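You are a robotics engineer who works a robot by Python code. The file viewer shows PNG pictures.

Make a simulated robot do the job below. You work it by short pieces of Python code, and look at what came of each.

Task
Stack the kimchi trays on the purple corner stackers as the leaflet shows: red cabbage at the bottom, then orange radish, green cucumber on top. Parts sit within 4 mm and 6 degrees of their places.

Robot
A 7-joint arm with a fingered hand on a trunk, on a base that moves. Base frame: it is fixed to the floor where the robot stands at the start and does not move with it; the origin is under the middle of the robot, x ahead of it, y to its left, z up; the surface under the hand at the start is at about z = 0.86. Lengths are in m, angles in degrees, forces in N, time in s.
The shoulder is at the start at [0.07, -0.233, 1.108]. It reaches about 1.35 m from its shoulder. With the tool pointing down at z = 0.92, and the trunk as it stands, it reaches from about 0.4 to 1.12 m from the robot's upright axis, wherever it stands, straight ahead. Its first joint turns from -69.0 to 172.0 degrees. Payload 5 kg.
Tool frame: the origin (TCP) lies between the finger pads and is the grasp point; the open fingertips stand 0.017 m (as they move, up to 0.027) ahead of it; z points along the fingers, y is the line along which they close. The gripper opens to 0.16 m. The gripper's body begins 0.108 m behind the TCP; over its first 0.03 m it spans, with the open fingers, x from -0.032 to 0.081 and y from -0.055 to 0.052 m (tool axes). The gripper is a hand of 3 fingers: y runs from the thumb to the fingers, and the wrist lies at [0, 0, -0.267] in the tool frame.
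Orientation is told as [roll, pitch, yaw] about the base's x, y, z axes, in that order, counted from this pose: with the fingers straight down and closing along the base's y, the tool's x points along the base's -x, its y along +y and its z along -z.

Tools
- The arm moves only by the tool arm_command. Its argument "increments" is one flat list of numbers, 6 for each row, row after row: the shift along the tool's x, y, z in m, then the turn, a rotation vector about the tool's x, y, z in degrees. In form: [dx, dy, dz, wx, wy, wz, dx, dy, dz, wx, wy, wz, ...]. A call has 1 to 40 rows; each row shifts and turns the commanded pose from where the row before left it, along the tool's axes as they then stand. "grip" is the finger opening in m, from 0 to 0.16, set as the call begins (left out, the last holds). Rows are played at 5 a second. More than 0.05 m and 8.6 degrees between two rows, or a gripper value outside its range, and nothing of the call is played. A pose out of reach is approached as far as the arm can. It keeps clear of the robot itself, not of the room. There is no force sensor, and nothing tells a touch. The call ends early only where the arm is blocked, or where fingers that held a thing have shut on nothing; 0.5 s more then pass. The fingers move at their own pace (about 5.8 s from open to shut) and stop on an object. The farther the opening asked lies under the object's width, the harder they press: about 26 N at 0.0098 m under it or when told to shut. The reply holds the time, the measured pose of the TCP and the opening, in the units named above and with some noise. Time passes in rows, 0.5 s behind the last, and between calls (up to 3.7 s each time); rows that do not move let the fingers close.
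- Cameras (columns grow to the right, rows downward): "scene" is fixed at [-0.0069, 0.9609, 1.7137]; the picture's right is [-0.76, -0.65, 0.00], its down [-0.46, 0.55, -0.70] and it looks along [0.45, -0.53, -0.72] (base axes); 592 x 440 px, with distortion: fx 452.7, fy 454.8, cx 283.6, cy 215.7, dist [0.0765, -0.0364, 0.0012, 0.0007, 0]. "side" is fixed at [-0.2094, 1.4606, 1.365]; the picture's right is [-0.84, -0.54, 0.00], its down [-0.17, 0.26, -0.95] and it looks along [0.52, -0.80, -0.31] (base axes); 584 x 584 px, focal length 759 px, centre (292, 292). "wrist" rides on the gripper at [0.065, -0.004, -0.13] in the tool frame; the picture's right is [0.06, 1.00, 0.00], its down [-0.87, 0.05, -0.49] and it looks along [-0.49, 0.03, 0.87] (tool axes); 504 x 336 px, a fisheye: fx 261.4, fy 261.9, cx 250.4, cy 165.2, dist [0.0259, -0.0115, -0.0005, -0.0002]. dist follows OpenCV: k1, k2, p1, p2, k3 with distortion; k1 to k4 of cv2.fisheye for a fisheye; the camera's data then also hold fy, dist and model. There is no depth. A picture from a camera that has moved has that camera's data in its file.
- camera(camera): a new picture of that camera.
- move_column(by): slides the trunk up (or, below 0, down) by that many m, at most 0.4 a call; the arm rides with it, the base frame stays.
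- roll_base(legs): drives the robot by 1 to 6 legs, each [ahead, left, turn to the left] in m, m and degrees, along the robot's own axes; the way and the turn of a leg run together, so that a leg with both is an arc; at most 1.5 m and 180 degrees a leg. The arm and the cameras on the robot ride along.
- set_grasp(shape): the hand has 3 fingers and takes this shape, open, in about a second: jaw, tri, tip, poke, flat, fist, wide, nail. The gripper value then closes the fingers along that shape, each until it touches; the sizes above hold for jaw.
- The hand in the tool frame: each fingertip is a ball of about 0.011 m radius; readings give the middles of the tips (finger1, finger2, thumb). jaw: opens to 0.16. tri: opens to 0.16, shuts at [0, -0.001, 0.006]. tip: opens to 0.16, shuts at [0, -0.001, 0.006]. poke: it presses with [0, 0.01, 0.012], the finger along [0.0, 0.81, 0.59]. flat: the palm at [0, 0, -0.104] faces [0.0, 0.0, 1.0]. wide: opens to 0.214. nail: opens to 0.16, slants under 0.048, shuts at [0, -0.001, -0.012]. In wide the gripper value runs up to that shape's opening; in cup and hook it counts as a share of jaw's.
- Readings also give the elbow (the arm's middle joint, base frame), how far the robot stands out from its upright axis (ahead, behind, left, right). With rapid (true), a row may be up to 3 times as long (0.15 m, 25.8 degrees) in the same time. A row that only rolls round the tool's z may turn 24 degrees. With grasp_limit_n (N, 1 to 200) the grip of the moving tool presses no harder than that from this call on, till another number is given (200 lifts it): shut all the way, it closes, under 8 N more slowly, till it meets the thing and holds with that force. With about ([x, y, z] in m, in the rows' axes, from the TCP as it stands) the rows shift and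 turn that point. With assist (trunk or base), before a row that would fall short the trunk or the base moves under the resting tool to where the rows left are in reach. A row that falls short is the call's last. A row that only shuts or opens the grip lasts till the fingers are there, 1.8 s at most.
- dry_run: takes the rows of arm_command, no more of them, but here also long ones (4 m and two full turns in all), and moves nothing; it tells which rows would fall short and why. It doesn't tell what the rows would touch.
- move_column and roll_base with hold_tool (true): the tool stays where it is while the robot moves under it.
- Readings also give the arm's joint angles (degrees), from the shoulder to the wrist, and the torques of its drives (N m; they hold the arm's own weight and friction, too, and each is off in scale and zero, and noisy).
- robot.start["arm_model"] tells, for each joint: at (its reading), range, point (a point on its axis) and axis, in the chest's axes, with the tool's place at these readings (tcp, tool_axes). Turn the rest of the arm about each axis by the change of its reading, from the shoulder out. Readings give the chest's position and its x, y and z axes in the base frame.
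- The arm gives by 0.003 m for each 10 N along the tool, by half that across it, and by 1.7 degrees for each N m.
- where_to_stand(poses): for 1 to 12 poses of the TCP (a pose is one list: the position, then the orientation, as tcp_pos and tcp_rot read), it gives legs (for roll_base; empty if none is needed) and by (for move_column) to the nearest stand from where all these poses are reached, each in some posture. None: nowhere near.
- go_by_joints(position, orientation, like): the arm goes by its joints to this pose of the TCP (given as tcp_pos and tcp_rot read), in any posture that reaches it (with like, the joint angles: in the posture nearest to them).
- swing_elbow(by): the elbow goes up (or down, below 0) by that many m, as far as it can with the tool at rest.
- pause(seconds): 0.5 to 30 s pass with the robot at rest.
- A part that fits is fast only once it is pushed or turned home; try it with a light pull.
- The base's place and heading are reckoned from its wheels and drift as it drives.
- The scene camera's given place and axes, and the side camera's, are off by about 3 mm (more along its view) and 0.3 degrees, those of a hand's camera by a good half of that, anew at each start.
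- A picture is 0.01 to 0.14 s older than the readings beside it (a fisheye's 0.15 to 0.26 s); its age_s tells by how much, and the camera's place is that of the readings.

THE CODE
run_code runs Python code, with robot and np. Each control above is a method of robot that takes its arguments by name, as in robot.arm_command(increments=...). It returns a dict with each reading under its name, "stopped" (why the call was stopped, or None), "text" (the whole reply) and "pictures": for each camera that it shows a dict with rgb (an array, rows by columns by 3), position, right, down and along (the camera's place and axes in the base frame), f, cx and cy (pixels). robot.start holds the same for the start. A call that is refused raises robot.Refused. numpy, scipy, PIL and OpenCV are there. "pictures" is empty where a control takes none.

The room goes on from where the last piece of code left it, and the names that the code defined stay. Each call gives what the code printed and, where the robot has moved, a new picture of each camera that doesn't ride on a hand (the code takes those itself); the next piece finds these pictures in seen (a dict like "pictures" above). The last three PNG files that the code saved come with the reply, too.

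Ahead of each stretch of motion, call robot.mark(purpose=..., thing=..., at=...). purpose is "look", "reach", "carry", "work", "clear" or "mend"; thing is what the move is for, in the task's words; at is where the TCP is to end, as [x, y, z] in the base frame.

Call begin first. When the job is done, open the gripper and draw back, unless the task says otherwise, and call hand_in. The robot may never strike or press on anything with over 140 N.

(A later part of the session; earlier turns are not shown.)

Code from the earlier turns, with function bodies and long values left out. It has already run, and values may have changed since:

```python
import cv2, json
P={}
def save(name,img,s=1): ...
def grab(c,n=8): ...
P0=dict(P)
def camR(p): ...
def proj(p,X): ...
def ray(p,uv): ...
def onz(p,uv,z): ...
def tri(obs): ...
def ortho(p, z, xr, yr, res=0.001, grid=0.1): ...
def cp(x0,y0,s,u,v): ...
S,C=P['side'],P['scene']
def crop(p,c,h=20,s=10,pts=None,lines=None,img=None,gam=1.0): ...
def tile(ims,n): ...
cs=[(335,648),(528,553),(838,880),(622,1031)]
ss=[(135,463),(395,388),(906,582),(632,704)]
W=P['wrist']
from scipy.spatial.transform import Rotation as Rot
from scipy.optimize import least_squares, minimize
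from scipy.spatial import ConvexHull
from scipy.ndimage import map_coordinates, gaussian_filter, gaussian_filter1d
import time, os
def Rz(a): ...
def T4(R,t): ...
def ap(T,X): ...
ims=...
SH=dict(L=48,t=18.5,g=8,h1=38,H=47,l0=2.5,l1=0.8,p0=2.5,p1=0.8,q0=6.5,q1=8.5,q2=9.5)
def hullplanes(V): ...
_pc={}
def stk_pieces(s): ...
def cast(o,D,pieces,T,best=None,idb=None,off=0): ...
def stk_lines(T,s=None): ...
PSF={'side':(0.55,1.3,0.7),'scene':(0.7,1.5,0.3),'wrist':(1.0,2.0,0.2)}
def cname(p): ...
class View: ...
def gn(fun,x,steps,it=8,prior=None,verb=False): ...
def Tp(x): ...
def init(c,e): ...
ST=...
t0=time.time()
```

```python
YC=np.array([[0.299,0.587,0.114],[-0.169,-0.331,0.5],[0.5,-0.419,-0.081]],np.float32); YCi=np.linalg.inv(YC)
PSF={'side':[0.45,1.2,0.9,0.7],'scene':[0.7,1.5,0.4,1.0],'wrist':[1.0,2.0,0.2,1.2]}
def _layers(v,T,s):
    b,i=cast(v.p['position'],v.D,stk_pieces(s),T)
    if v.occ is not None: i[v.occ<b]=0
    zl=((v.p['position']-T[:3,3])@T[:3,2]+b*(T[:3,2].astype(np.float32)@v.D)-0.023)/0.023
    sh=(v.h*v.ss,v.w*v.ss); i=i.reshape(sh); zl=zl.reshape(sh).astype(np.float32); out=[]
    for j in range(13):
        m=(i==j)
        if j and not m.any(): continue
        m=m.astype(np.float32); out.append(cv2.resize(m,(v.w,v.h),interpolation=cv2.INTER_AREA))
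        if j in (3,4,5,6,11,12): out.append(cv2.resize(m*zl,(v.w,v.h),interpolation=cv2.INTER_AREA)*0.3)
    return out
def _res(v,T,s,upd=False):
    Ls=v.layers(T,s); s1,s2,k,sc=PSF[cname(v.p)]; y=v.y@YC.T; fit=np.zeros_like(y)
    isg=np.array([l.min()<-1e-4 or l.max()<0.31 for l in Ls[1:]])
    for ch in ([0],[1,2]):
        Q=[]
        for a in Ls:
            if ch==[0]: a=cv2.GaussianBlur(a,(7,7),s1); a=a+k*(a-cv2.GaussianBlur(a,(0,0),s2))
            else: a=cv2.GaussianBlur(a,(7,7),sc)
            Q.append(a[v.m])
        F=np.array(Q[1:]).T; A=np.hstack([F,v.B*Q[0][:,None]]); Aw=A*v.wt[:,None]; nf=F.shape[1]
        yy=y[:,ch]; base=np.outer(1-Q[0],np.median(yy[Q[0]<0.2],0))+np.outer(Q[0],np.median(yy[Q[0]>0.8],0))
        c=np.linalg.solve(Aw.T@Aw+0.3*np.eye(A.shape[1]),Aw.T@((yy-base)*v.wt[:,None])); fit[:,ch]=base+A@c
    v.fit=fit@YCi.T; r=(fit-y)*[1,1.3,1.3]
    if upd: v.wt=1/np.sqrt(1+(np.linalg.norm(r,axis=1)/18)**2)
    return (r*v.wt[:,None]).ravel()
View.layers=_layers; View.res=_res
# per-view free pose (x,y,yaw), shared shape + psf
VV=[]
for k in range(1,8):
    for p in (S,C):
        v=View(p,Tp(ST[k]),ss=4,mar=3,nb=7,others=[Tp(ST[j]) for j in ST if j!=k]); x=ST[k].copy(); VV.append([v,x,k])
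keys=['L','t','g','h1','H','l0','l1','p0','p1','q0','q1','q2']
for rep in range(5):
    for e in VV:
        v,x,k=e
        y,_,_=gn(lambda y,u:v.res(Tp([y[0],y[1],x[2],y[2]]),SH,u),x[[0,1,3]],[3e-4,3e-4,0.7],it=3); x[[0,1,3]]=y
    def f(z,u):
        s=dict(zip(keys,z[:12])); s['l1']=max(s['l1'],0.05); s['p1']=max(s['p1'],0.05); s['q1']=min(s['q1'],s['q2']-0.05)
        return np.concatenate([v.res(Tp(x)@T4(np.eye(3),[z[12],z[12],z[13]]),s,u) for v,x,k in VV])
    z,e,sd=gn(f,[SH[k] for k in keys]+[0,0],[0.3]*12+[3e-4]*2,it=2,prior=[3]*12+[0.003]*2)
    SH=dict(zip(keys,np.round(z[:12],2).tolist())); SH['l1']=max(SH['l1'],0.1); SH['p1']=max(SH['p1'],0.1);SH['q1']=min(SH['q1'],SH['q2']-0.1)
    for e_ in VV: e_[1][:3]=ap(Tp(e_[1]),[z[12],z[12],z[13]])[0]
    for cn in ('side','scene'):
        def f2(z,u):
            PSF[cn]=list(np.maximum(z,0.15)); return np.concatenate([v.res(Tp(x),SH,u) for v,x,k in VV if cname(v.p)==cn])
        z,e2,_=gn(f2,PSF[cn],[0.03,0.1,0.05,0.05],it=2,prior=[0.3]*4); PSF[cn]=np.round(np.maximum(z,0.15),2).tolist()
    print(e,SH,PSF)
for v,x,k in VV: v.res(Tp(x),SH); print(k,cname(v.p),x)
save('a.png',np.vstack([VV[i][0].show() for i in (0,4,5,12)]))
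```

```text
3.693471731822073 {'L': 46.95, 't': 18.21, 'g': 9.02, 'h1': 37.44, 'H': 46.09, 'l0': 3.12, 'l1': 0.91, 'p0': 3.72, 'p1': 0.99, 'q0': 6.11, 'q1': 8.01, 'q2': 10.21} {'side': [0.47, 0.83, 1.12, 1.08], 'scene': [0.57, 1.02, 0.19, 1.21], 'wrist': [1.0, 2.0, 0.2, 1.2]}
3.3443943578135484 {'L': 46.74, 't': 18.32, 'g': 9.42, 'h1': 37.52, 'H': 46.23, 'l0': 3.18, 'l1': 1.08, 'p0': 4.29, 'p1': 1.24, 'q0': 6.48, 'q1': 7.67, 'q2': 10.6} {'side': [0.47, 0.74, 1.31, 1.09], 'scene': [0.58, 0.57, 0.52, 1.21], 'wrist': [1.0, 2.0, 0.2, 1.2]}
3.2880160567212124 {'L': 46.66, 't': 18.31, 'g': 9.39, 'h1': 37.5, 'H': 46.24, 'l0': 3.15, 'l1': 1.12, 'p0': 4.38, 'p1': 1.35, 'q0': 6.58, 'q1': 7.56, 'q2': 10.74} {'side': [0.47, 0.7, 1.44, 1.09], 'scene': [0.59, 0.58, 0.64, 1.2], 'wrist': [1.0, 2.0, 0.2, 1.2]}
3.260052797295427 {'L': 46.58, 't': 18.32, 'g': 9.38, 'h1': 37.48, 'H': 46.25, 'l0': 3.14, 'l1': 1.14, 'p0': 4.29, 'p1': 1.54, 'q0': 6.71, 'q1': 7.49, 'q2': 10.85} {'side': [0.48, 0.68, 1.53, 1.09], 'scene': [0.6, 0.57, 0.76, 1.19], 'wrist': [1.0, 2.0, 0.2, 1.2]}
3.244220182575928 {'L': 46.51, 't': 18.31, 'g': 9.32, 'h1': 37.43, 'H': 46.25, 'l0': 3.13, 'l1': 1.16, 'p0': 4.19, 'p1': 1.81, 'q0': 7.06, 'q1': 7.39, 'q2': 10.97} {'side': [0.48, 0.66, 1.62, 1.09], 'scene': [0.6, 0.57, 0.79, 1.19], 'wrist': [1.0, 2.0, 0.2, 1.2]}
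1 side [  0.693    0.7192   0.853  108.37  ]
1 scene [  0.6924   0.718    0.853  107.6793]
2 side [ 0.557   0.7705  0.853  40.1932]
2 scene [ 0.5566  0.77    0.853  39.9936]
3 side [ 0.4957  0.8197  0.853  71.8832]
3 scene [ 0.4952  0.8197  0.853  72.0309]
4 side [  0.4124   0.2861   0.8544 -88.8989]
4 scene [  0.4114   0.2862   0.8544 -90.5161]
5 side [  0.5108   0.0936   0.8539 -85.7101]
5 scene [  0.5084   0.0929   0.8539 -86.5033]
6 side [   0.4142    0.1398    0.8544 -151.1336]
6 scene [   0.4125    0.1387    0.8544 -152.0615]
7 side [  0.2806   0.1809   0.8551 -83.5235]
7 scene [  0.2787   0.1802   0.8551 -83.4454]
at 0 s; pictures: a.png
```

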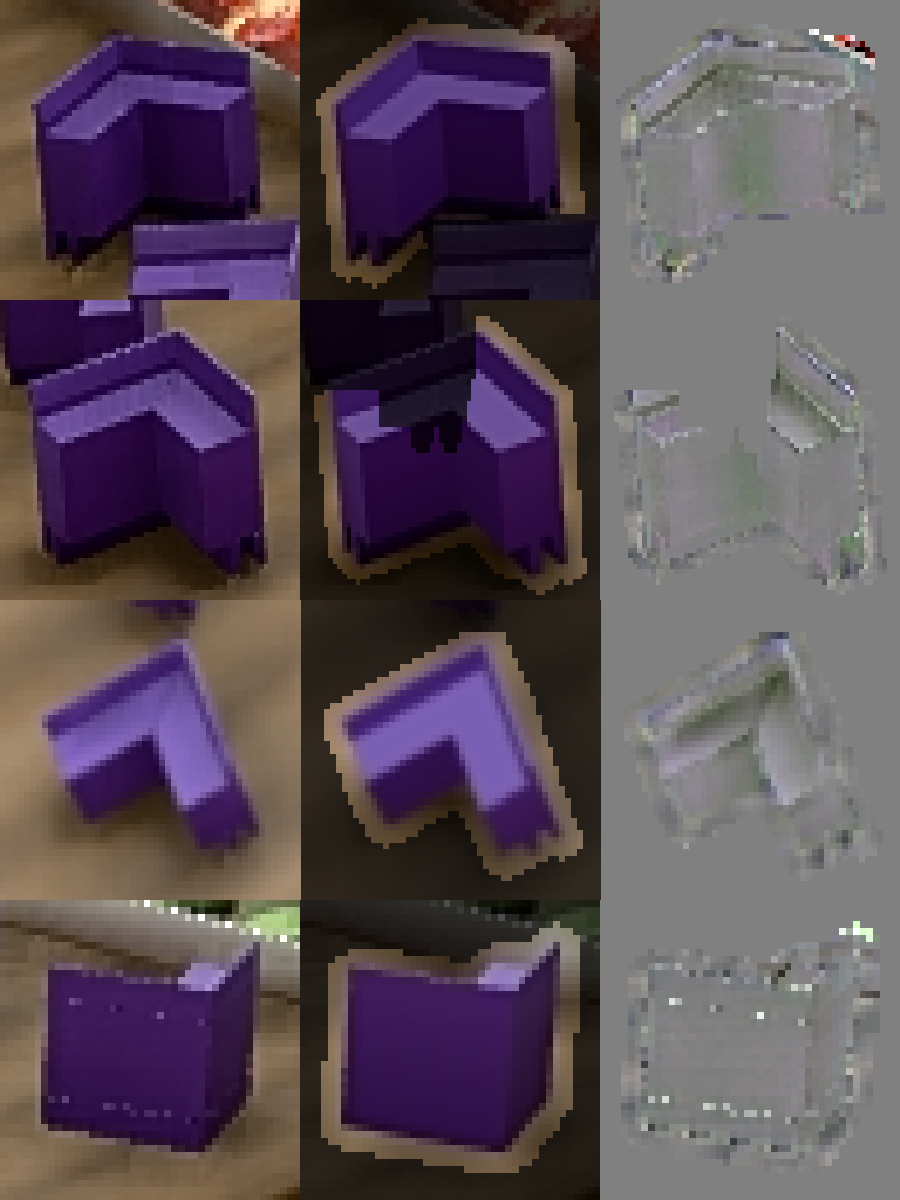

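```python
SH=dict(L=46.6,t=18.3,g=8.8,h1=37.5,H=46.2,l0=3.2,l1=1.1,p0=3.8,p1=1.3,q0=6.7,q1=8.0,q2=10.6)
def rect(x,Lg,Wd):
    return ap(Tp(x),np.array([[1,1,0],[1,-1,0],[-1,-1,0],[-1,1,0],[1,1,0]])*[Lg/2,Wd/2,0])
def ridge(p,A,B,rng=2.5,seg=6,trim=0.012,mask=None,thr=4,sig=0.7):
    """bright thin line near the projected segment A-B: gives pixel points"""
    Y=p['rgb'].astype(np.float32).min(2)*0.5+0.5*(p['rgb'].astype(np.float32)@YC[0])
    A=np.array(A);B=np.array(B); d=(B-A)/np.linalg.norm(B-A); A=A+d*trim; B=B-d*trim
    Q=np.linspace(A,B,3000); uv=proj(p,Q); Hh,Ww=Y.shape
    ok=(uv[:,0]>4)&(uv[:,0]<Ww-5)&(uv[:,1]>4)&(uv[:,1]<Hh-5)&((Q-p['position'])@p['along']>0)
    if ok.sum()<10: return np.zeros((0,2))
    uv=uv[ok]; s=np.r_[0,np.cumsum(np.linalg.norm(np.diff(uv,axis=0),axis=1))]; out=[]
    offs=np.arange(-rng-3,rng+3.01,0.1)
    for s0 in np.arange(0,s[-1]-seg,seg):
        ss=np.linspace(s0,s0+seg,2*seg+1); q=np.stack([np.interp(ss,s,uv[:,0]),np.interp(ss,s,uv[:,1])],1)
        if mask is not None and not mask[np.round(q[:,1]).astype(int),np.round(q[:,0]).astype(int)].all(): continue
        t=q[-1]-q[0]; t/=np.linalg.norm(t); n=np.array([-t[1],t[0]])
        G=q[:,None]+offs[None,:,None]*n
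        pr=map_coordinates(Y,[G[...,1],G[...,0]],order=1,mode='nearest').mean(0)
        d2=-gaussian_filter1d(pr-pr.mean(),sig*10,order=2,truncate=5)*100; c=d2[30:-30]; i=c.argmax()
        if 0<i<len(c)-1 and c[i]>thr: out.append(q[seg]+n*offs[30+i])
    return np.array(out).reshape(-1,2)
def lineres(p,uv,A,B):
    if len(uv)==0: return np.zeros(0)
    n=np.cross(A-p['position'],B-p['position']); n/=np.linalg.norm(n); return ray(p,uv)@n*p['f']
def adj(p,c):
    q=dict(p); R=Rot.from_rotvec(np.radians(c[3:6])).as_matrix(); q['position']=p['position']+c[:3]
    M=camR(p); U,_,Vt=np.linalg.svd(M); M=(U@Vt)@R.T; q['right'],q['down'],q['along']=M; return q
def rinit(cs,z=0.874):
    X=onz(C,[cp(0,0,3,*c) for c in cs],z); print(X); d=X[0]+X[1]-X[2]-X[3]
    return np.r_[X.mean(0),np.degrees(np.arctan2(d[1],d[0]))]
TR={'red':rinit(cs,0.873),'yel':rinit([(472,440),(632,372),(915,604),(745,708)],0.872),'grn':rinit([(942,374),(1070,314),(1422,522),(1288,612)])}
X=onz(C,cp(355,45,7,438,215),0.874)[0]; print(X)
TR['org']=np.r_[X+Rz(-11)@[-0.233,0.096,0],-11]
TD=[0.466,0.192]
print(TR)
def drawl(p,lines,s=3,pts=None,col=(0,255,0)):
    im=cv2.resize(p['rgb'],None,fx=s,fy=s,interpolation=cv2.INTER_CUBIC)
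    for L in lines:
        L=np.array(L); Q=np.concatenate([np.linspace(L[i],L[i+1],40) for i in range(len(L)-1)])
        q=(proj(p,Q)+0.5)*s-0.5; dd=Q-p['position']; ok=dd@p['along']/np.linalg.norm(dd,axis=1)>0.3
        for i in range(len(q)-1):
            if ok[i] and ok[i+1]: cv2.line(im,tuple(np.round(q[i]*16).astype(int).tolist()),tuple(np.round(q[i+1]*16).astype(int).tolist()),col,1,cv2.LINE_AA,4)
    if pts is not None:
        for q in pts: cv2.circle(im,tuple(np.round((q+0.5)*s-0.5).astype(int).tolist()),2,(255,0,255),-1)
    return im
for nm,p in (('a',C),('b',S),('c',W)):
    ls=[rect(x,*TD) for x in TR.values()]
    pts=np.concatenate([ridge(p,l[i],l[i+1],rng=2) for l in ls for i in range(4)])
    save(nm+'.png',drawl(p,ls+stk_lines(Tp(ST[8])),3,pts))
```

```text
[[0.8559 0.6258 0.873 ]
 [0.8248 0.4409 0.873 ]
 [0.3737 0.528  0.873 ]
 [0.4065 0.7129 0.873 ]]
[[0.9981 0.3659 0.872 ]
 [0.9627 0.1805 0.872 ]
 [0.5122 0.2621 0.872 ]
 [0.5429 0.4494 0.872 ]]
[[ 0.7068 -0.0287  0.874 ]
 [ 0.6676 -0.2114  0.874 ]
 [ 0.2191 -0.1265  0.874 ]
 [ 0.2558  0.0608  0.874 ]]
[ 0.6058 -0.508   0.874 ]
{'red': array([  0.6152,   0.5769,   0.873 , -10.9539]), 'yel': array([  0.754 ,   0.3145,   0.872 , -10.3321]), 'grn': array([  0.4623,  -0.0765,   0.874 , -10.9715]), 'org': array([  0.3954,  -0.3693,   0.874 , -11.    ])}
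at 0 s; pictures: a.png, b.png, c.png
```

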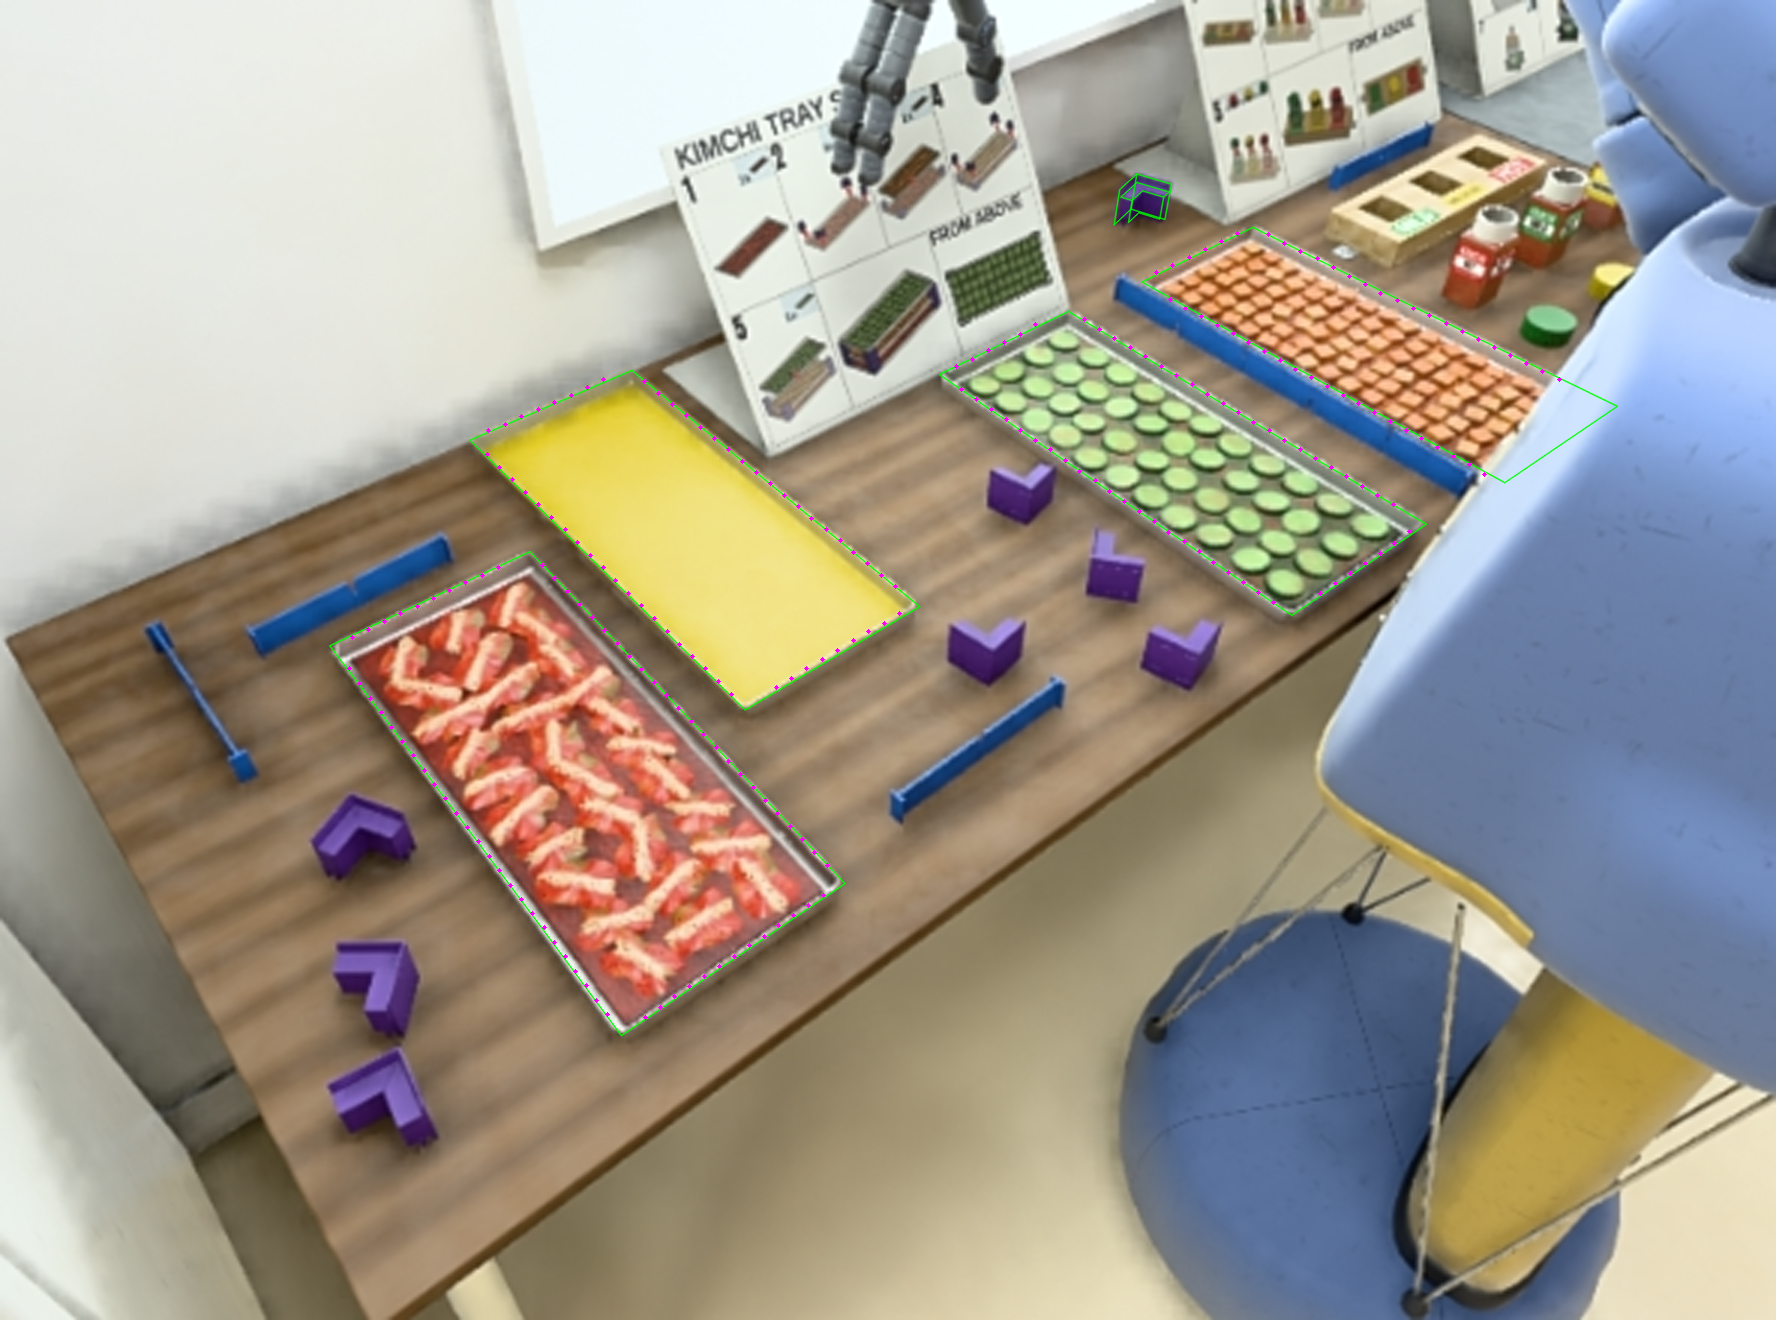

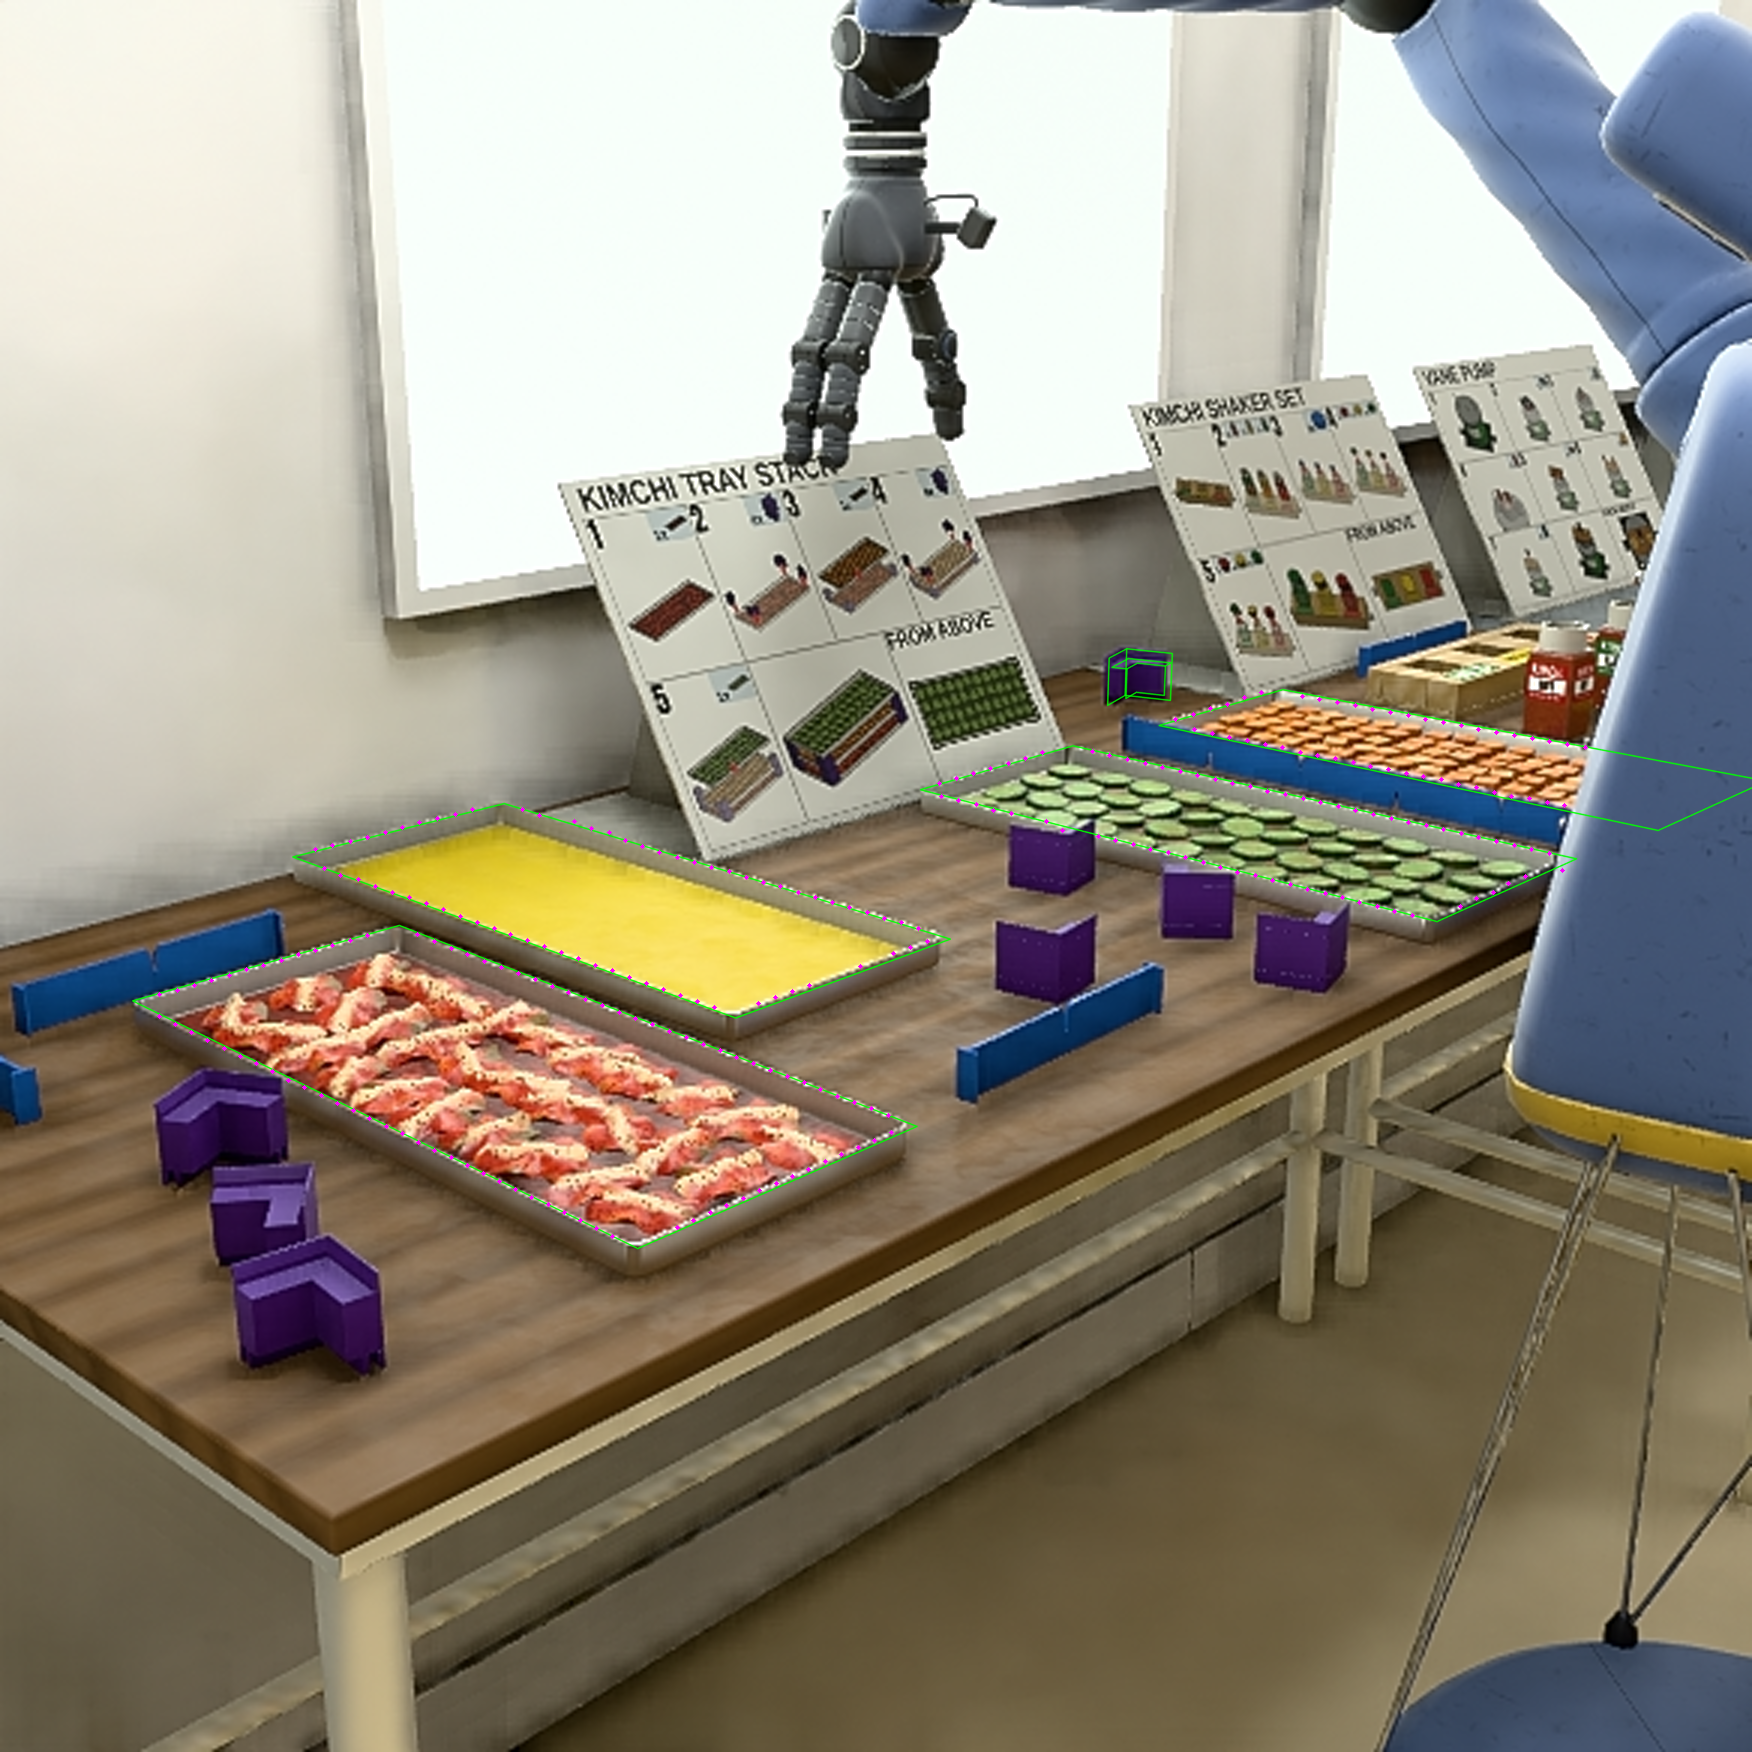

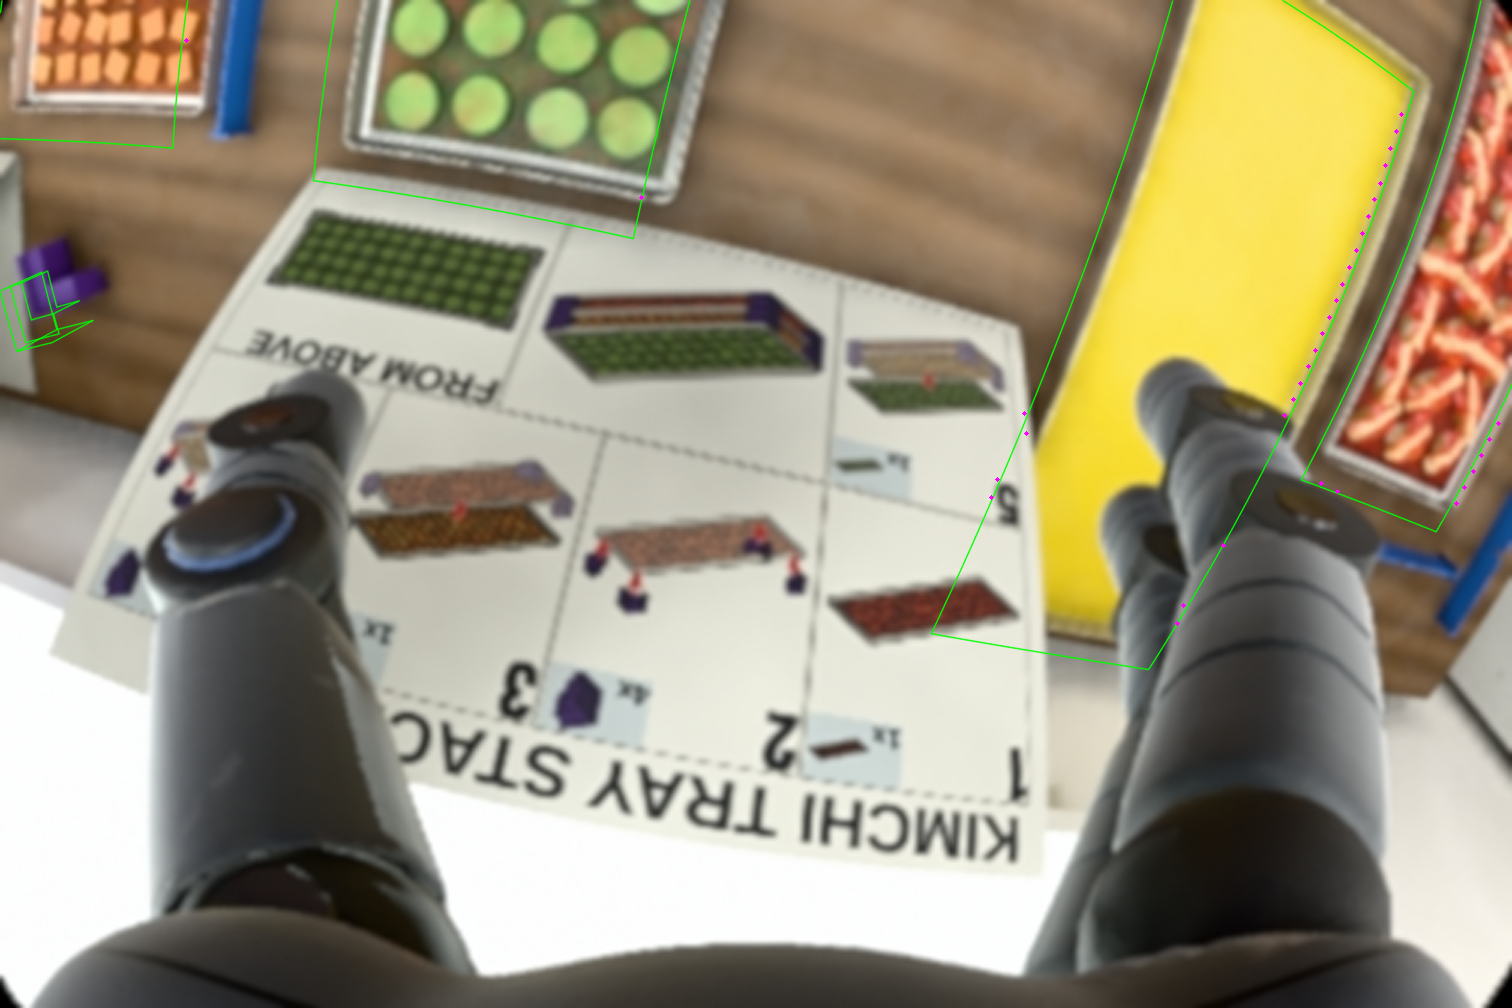

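```python
R0=np.diag([-1.,1,-1])
def Rof(rpy): return Rot.from_euler('xyz',rpy,degrees=True).as_matrix()@R0
def rpy(R): return Rot.from_matrix(R@R0.T).as_euler('xyz',degrees=True)
def Tof(r): return T4(Rof(r['tcp_rot']),r['tcp_pos'])
Ts=Tof(robot.start); tips=ap(Ts,np.array(robot.start['fingertips']))
def ball(p,c,r=0.011):
    d=c-p['position']; d/=np.linalg.norm(d); a=np.cross(d,[0.1,0.2,1]); a/=np.linalg.norm(a); b=np.cross(d,a)
    t=np.linspace(0,2*np.pi,17); return c+r*(np.outer(np.cos(t),a)+np.outer(np.sin(t),b))
save('a.png',drawl(W,[ball(W,t) for t in tips],3))
save('b.png',np.hstack([crop(p,proj(p,Ts[:3,3])[0]-[0,20],55,7,lines=[ball(p,t) for t in tips]+[ball(p,W['position'],0.004)]) for p in (S,C)]))
Tc=np.linalg.inv(Ts)@T4(camR(W).T,W['position']); print(Tc)
for i in range(4):
    p=robot.camera(camera='wrist')['pictures']['wrist']; print(p['position'],p['along'],p['right'])
```

```text
[[ 0.0631 -0.869  -0.4907  0.0635]
 [ 0.998   0.0543  0.0323 -0.0057]
 [-0.0015 -0.4917  0.8707 -0.1297]
 [ 0.      0.      0.      1.    ]]
[0.6289 0.0316 1.2913] [ 0.4892  0.0314 -0.8716] [-0.0614  0.9981  0.0016]
[0.6289 0.0316 1.2913] [ 0.4892  0.0314 -0.8716] [-0.0614  0.9981  0.0016]
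[0.6289 0.0316 1.2913] [ 0.4892  0.0314 -0.8716] [-0.0614  0.9981  0.0016]
[0.6289 0.0316 1.2913] [ 0.4892  0.0314 -0.8716] [-0.0614  0.9981  0.0016]
at 0 s; pictures: a.png, b.png
```

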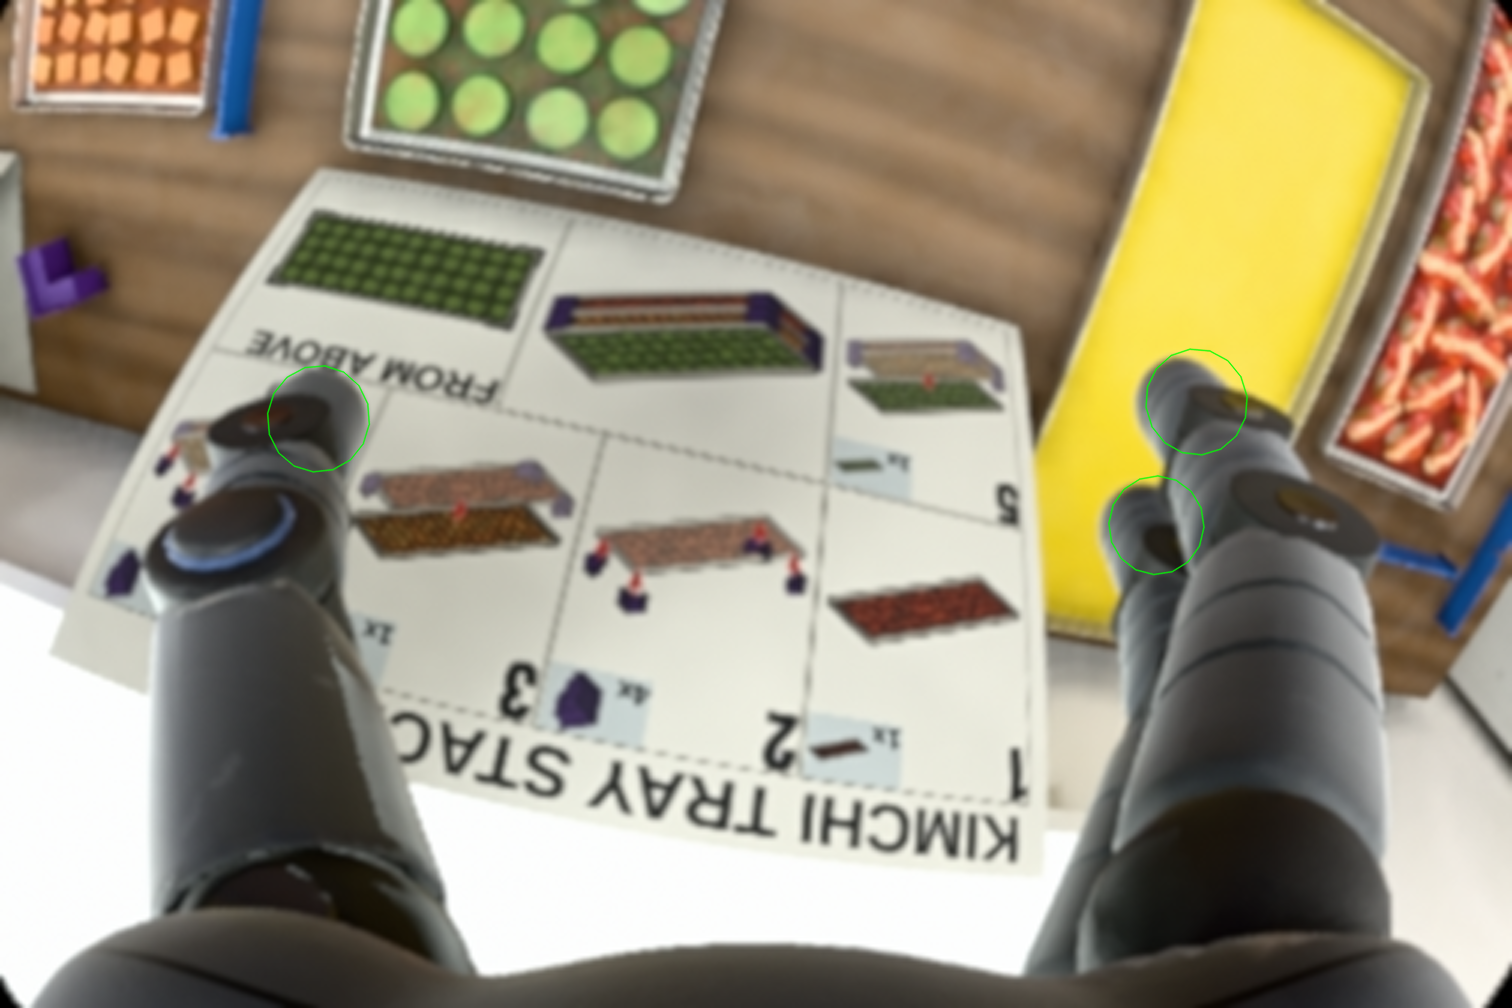

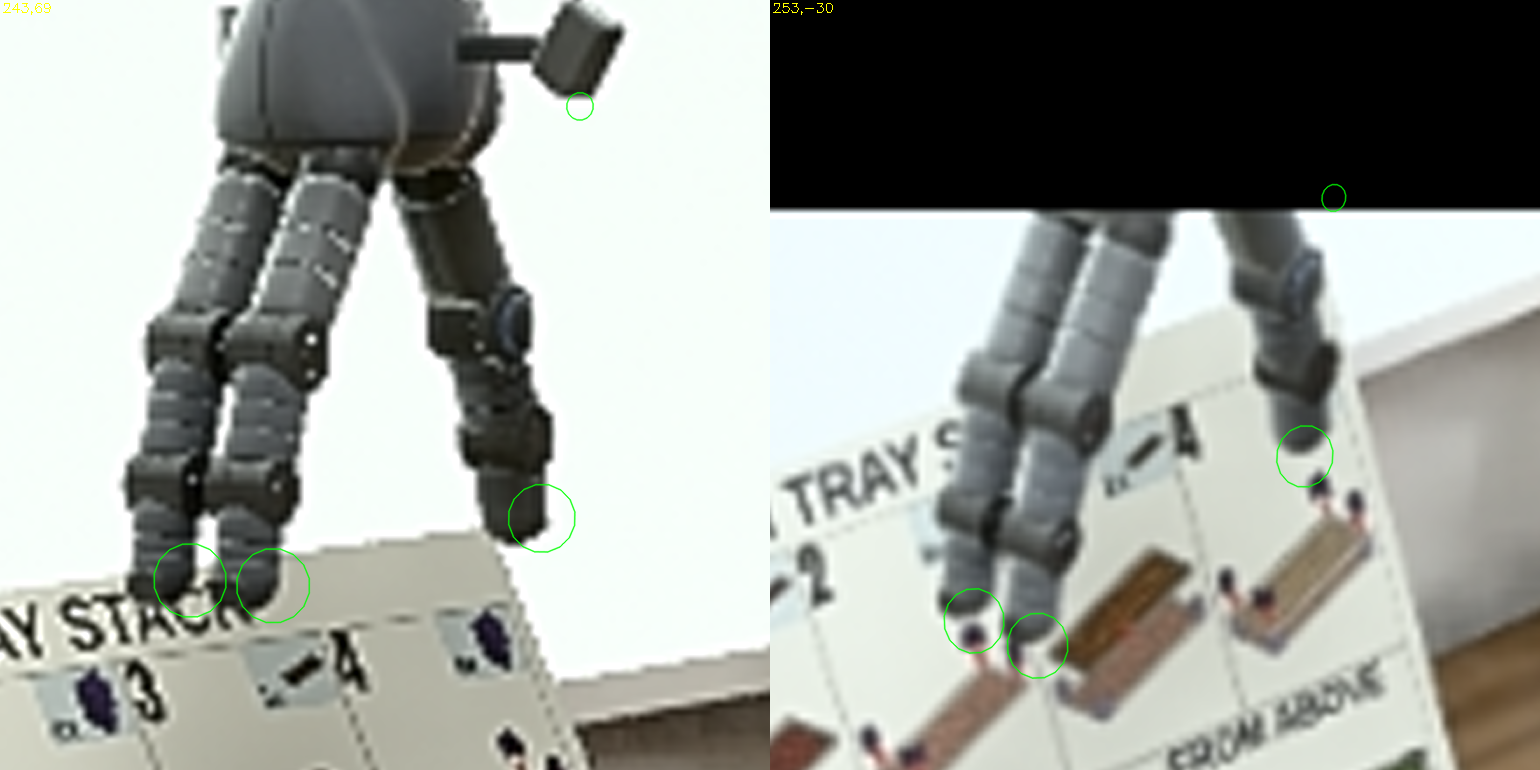

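```python
# initial wrist pose from hand-picked corners
g=rect(TR['grn'],*TD); o=rect(TR['org'],*TD); rd=rect(TR['red'],*TD); ye=rect(TR['yel'],*TD)
X3=np.array([g[0],g[1],o[0],o[1],rd[0],rd[1],ye[3]]); U=np.array([cp(0,0,3,*q) for q in [(672,203),(345,145),(203,114),(12,108),(1452,508),(1322,452),(1430,75)]])
sol=least_squares(lambda c:(proj(adj(W,c),X3)-U).ravel(),np.zeros(6)); cW=sol.x; print(cW,sol.fun)
# stacker pseudo-observations in each raw camera
KP=np.array([[0,0,0],[46,0,0],[0,46,0],[0,0,46],[46,0,46],[0,46,46]])*1e-3
def fit1(p,x,others=(),**kw):
    x=x.copy()
    for rep in range(2):
        v=View(p,Tp(x),ss=3,mar=3,nb=7,others=others,**kw)
        y,e,sd=gn(lambda y,u:v.res(Tp([y[0],y[1],x[2],y[2]]),SH,u),x[[0,1,3]],[4e-4,4e-4,0.8],it=6); x[[0,1,3]]=y
    return x,e,v
SO=[]
for k in ST:
    for cn,p in (('side',S),('scene',C))+((('wrist',adj(W,cW)),) if k==8 else ()):
        oth=[Tp(ST[j]) for j in ST if j!=k and np.linalg.norm(ST[j][:3]-p['position'])<np.linalg.norm(ST[k][:3]-p['position'])]
        x,e,v=fit1(p,ST[k],oth); SO.append((cn,k,proj(p,ap(Tp(x),KP)))); print(k,cn,x,e)
cams={'side':np.zeros(6),'scene':np.zeros(6),'wrist':cW}; tn=list(TR)
skip={('scene','red',3),('scene','yel',3),('scene','yel',2),('side','org',3),('side','org',2),('scene','org',2),('scene','yel',0),('side','yel',0),('wrist','grn',3),('wrist','yel',1),('wrist','yel',0),('wrist','red',1),('side','red',3),('scene','org',3)}
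z=np.r_[cams['side'],cams['scene'],cams['wrist'],0.854,0.0205,TD,np.concatenate([TR[n][[0,1,3]] for n in tn]),np.concatenate([ST[k][[0,1,3]] for k in ST])]
def unpack(z):
    cm={n:adj(P0[n],z[6*i:6*i+6]) for i,n in enumerate(['side','scene','wrist'])}
    tr={n:np.array([z[22+3*i],z[23+3*i],z[18]+z[19],z[24+3*i]]) for i,n in enumerate(tn)}
    st={k:np.array([z[31+3*k],z[32+3*k],z[18],z[33+3*k]]) for k in range(1,9)}
    return cm,tr,st
for rep in range(3):
    cm,tr,st=unpack(z); RO=[]
    for cn in cm:
        for n in tn:
            l=rect(tr[n],z[20],z[21])
            for i in range(4):
                if (cn,n,i) in skip: continue
                uv=ridge(cm[cn],l[i],l[i+1],rng=2 if rep==0 else 1.3)
                if len(uv)>2: RO.append((cn,n,i,uv))
    def f(z):
        cm,tr,st=unpack(z); r=[]
        for cn,n,i,uv in RO:
            l=rect(tr[n],z[20],z[21]); r.append(lineres(cm[cn],uv,l[i],l[i+1])/0.3)
        for cn,k,uv in SO: r.append((proj(cm[cn],ap(Tp(st[k]),KP))-uv).ravel()/0.3)
        r.append(z[:12]/np.tile([.004]*3+[.4]*3,2)*0.5)
        return np.concatenate(r)
    sol=least_squares(f,z,loss='soft_l1',x_scale='jac'); z=sol.x
cm,TR,ST=unpack(z); TD=list(z[20:22]); ZT=z[18]; HT=z[19]; CA={'side':z[:6].copy(),'scene':z[6:12].copy()}
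print(z[:18].reshape(3,6),z[18:22]); print(TR); print(ST)
for cn,n,i,uv in RO:
    l=rect(TR[n],*TD); r=lineres(cm[cn],uv,l[i],l[i+1]); print(cn,n,i,len(r),np.round([np.median(r),r.std()],2))
for cn,k,uv in SO: print(cn,k,(proj(cm[cn],ap(Tp(ST[k]),KP))-uv).mean(0))
```

```text
[ 0.0131 -0.0187  0.0071 -0.1321 -0.6914 -0.0511] [ 0.0225  0.2448  0.5918  0.0563 -0.5874 -0.0862  0.1625 -0.1176 -0.3073  0.08   -0.0292  0.3668  0.0877 -0.662 ]
1 side [  0.6943   0.7182   0.8524 108.4522] 3.569989806945151
1 scene [  0.6928   0.7179   0.8524 107.5952] 2.9690727822710814
2 side [ 0.5581  0.7696  0.8524 40.2424] 4.022080083654788
2 scene [ 0.5571  0.7699  0.8524 40.0429] 2.941455748840759
3 side [ 0.4966  0.8189  0.8524 71.8253] 3.6462423255363396
3 scene [ 0.4956  0.8196  0.8524 72.0689] 3.6715062063196187
4 side [  0.4129   0.2853   0.8538 -88.8781] 3.562435565138977
4 scene [  0.412    0.2862   0.8538 -91.0314] 2.7399436255757728
5 side [  0.5117   0.0927   0.8532 -86.4899] 3.8487984293855364
5 scene [  0.5089   0.0925   0.8532 -86.4906] 2.535323326392293
6 side [   0.4151    0.1377    0.8538 -151.311 ] 3.4422412287390354
6 scene [   0.4129    0.1378    0.8538 -152.1703] 2.4458368241705437
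7 side [  0.2811   0.1797   0.8545 -83.5131] 3.0978197389612814
7 scene [  0.279    0.1795   0.8545 -83.3701] 2.4416633029357944
8 side [ 0.7668 -0.4898  0.852  97.5183] 3.544478898305363
8 scene [ 0.7623 -0.4905  0.852  98.1483] 3.3246659317242955
8 wrist [ 0.7583 -0.4917  0.852  96.5513] 2.879631827195093
[[-0.001   0.0042 -0.0015  0.1386  0.0051 -0.0917]
 [ 0.001  -0.0042  0.0015  0.4235  0.2004  0.1401]
 [ 0.0132 -0.0134 -0.0038  0.0658 -0.3646  0.2476]] [0.8487 0.0198 0.4609 0.1895]
{'red': array([  0.6147,   0.5796,   0.8685, -10.7009]), 'yel': array([  0.755 ,   0.3187,   0.8685, -10.0033]), 'grn': array([  0.4623,  -0.0712,   0.8685, -10.6356]), 'org': array([  0.3985,  -0.3587,   0.8685, -10.514 ])}
{1: array([  0.6925,   0.7215,   0.8487, 107.9537]), 2: array([ 0.5568,  0.773 ,  0.8487, 40.1633]), 3: array([ 0.4954,  0.8224,  0.8487, 71.9488]), 4: array([  0.4111,   0.2887,   0.8487, -89.9769]), 5: array([  0.5077,   0.0981,   0.8487, -86.5153]), 6: array([   0.4122,    0.1417,    0.8487, -151.6454]), 7: array([  0.279 ,   0.1817,   0.8487, -83.5015]), 8: array([ 0.7564, -0.4731,  0.8487, 97.5244])}
side red 0 13 [0.08 0.05]
side red 1 28 [0.1 0.1]
side red 2 14 [0.06 0.1 ]
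side yel 1 24 [0.01 0.37]
side yel 2 10 [-0.04  0.1 ]
side yel 3 24 [0.13 0.16]
side grn 0 7 [-0.23  0.1 ]
side grn 1 26 [0.   0.08]
side grn 2 7 [0.08 0.2 ]
side grn 3 27 [-0.01  0.29]
side org 0 6 [0.17 0.28]
side org 1 18 [0.1  0.07]
scene red 0 10 [-0.06  0.1 ]
scene red 1 23 [-0.1   0.07]
scene red 2 12 [-0.09  0.05]
scene yel 1 19 [0.02 0.08]
scene grn 0 6 [-0.09  0.28]
scene grn 1 21 [-0.17  0.06]
scene grn 2 7 [-0.05  0.11]
scene grn 3 22 [-0.11  0.09]
scene org 0 5 [0.24 0.18]
scene org 1 19 [-0.08  0.14]
wrist red 0 5 [-0.1   0.09]
wrist red 3 4 [0.32 0.  ]
wrist yel 2 5 [0.04 0.04]
wrist yel 3 21 [-0.02  0.08]
wrist grn 0 16 [0.01 0.08]
wrist grn 1 6 [-0.07  0.12]
wrist org 0 9 [-0.07  0.04]
wrist org 1 3 [0.21 0.12]
wrist org 3 4 [0.13 0.08]
side 1 [ 0.0388 -0.0356]
scene 1 [-0.0559  0.0192]
side 2 [-0.0195 -0.0876]
scene 2 [0.0229 0.0728]
side 3 [-0.0176  0.0062]
scene 3 [0.0272 0.001 ]
side 4 [-0.1245  0.0109]
scene 4 [0.1457 0.0148]
side 5 [0.0167 0.0078]
scene 5 [-0.0214 -0.0111]
side 6 [-0.0364  0.039 ]
scene 6 [ 0.0504 -0.0161]
side 7 [-0.0414  0.0458]
scene 7 [ 0.0565 -0.017 ]
side 8 [-0.0457  0.0988]
scene 8 [ 0.0219 -0.0349]
wrist 8 [-0.0557  0.0081]
at 0 s; pictures: none, as the robot has not moved
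```

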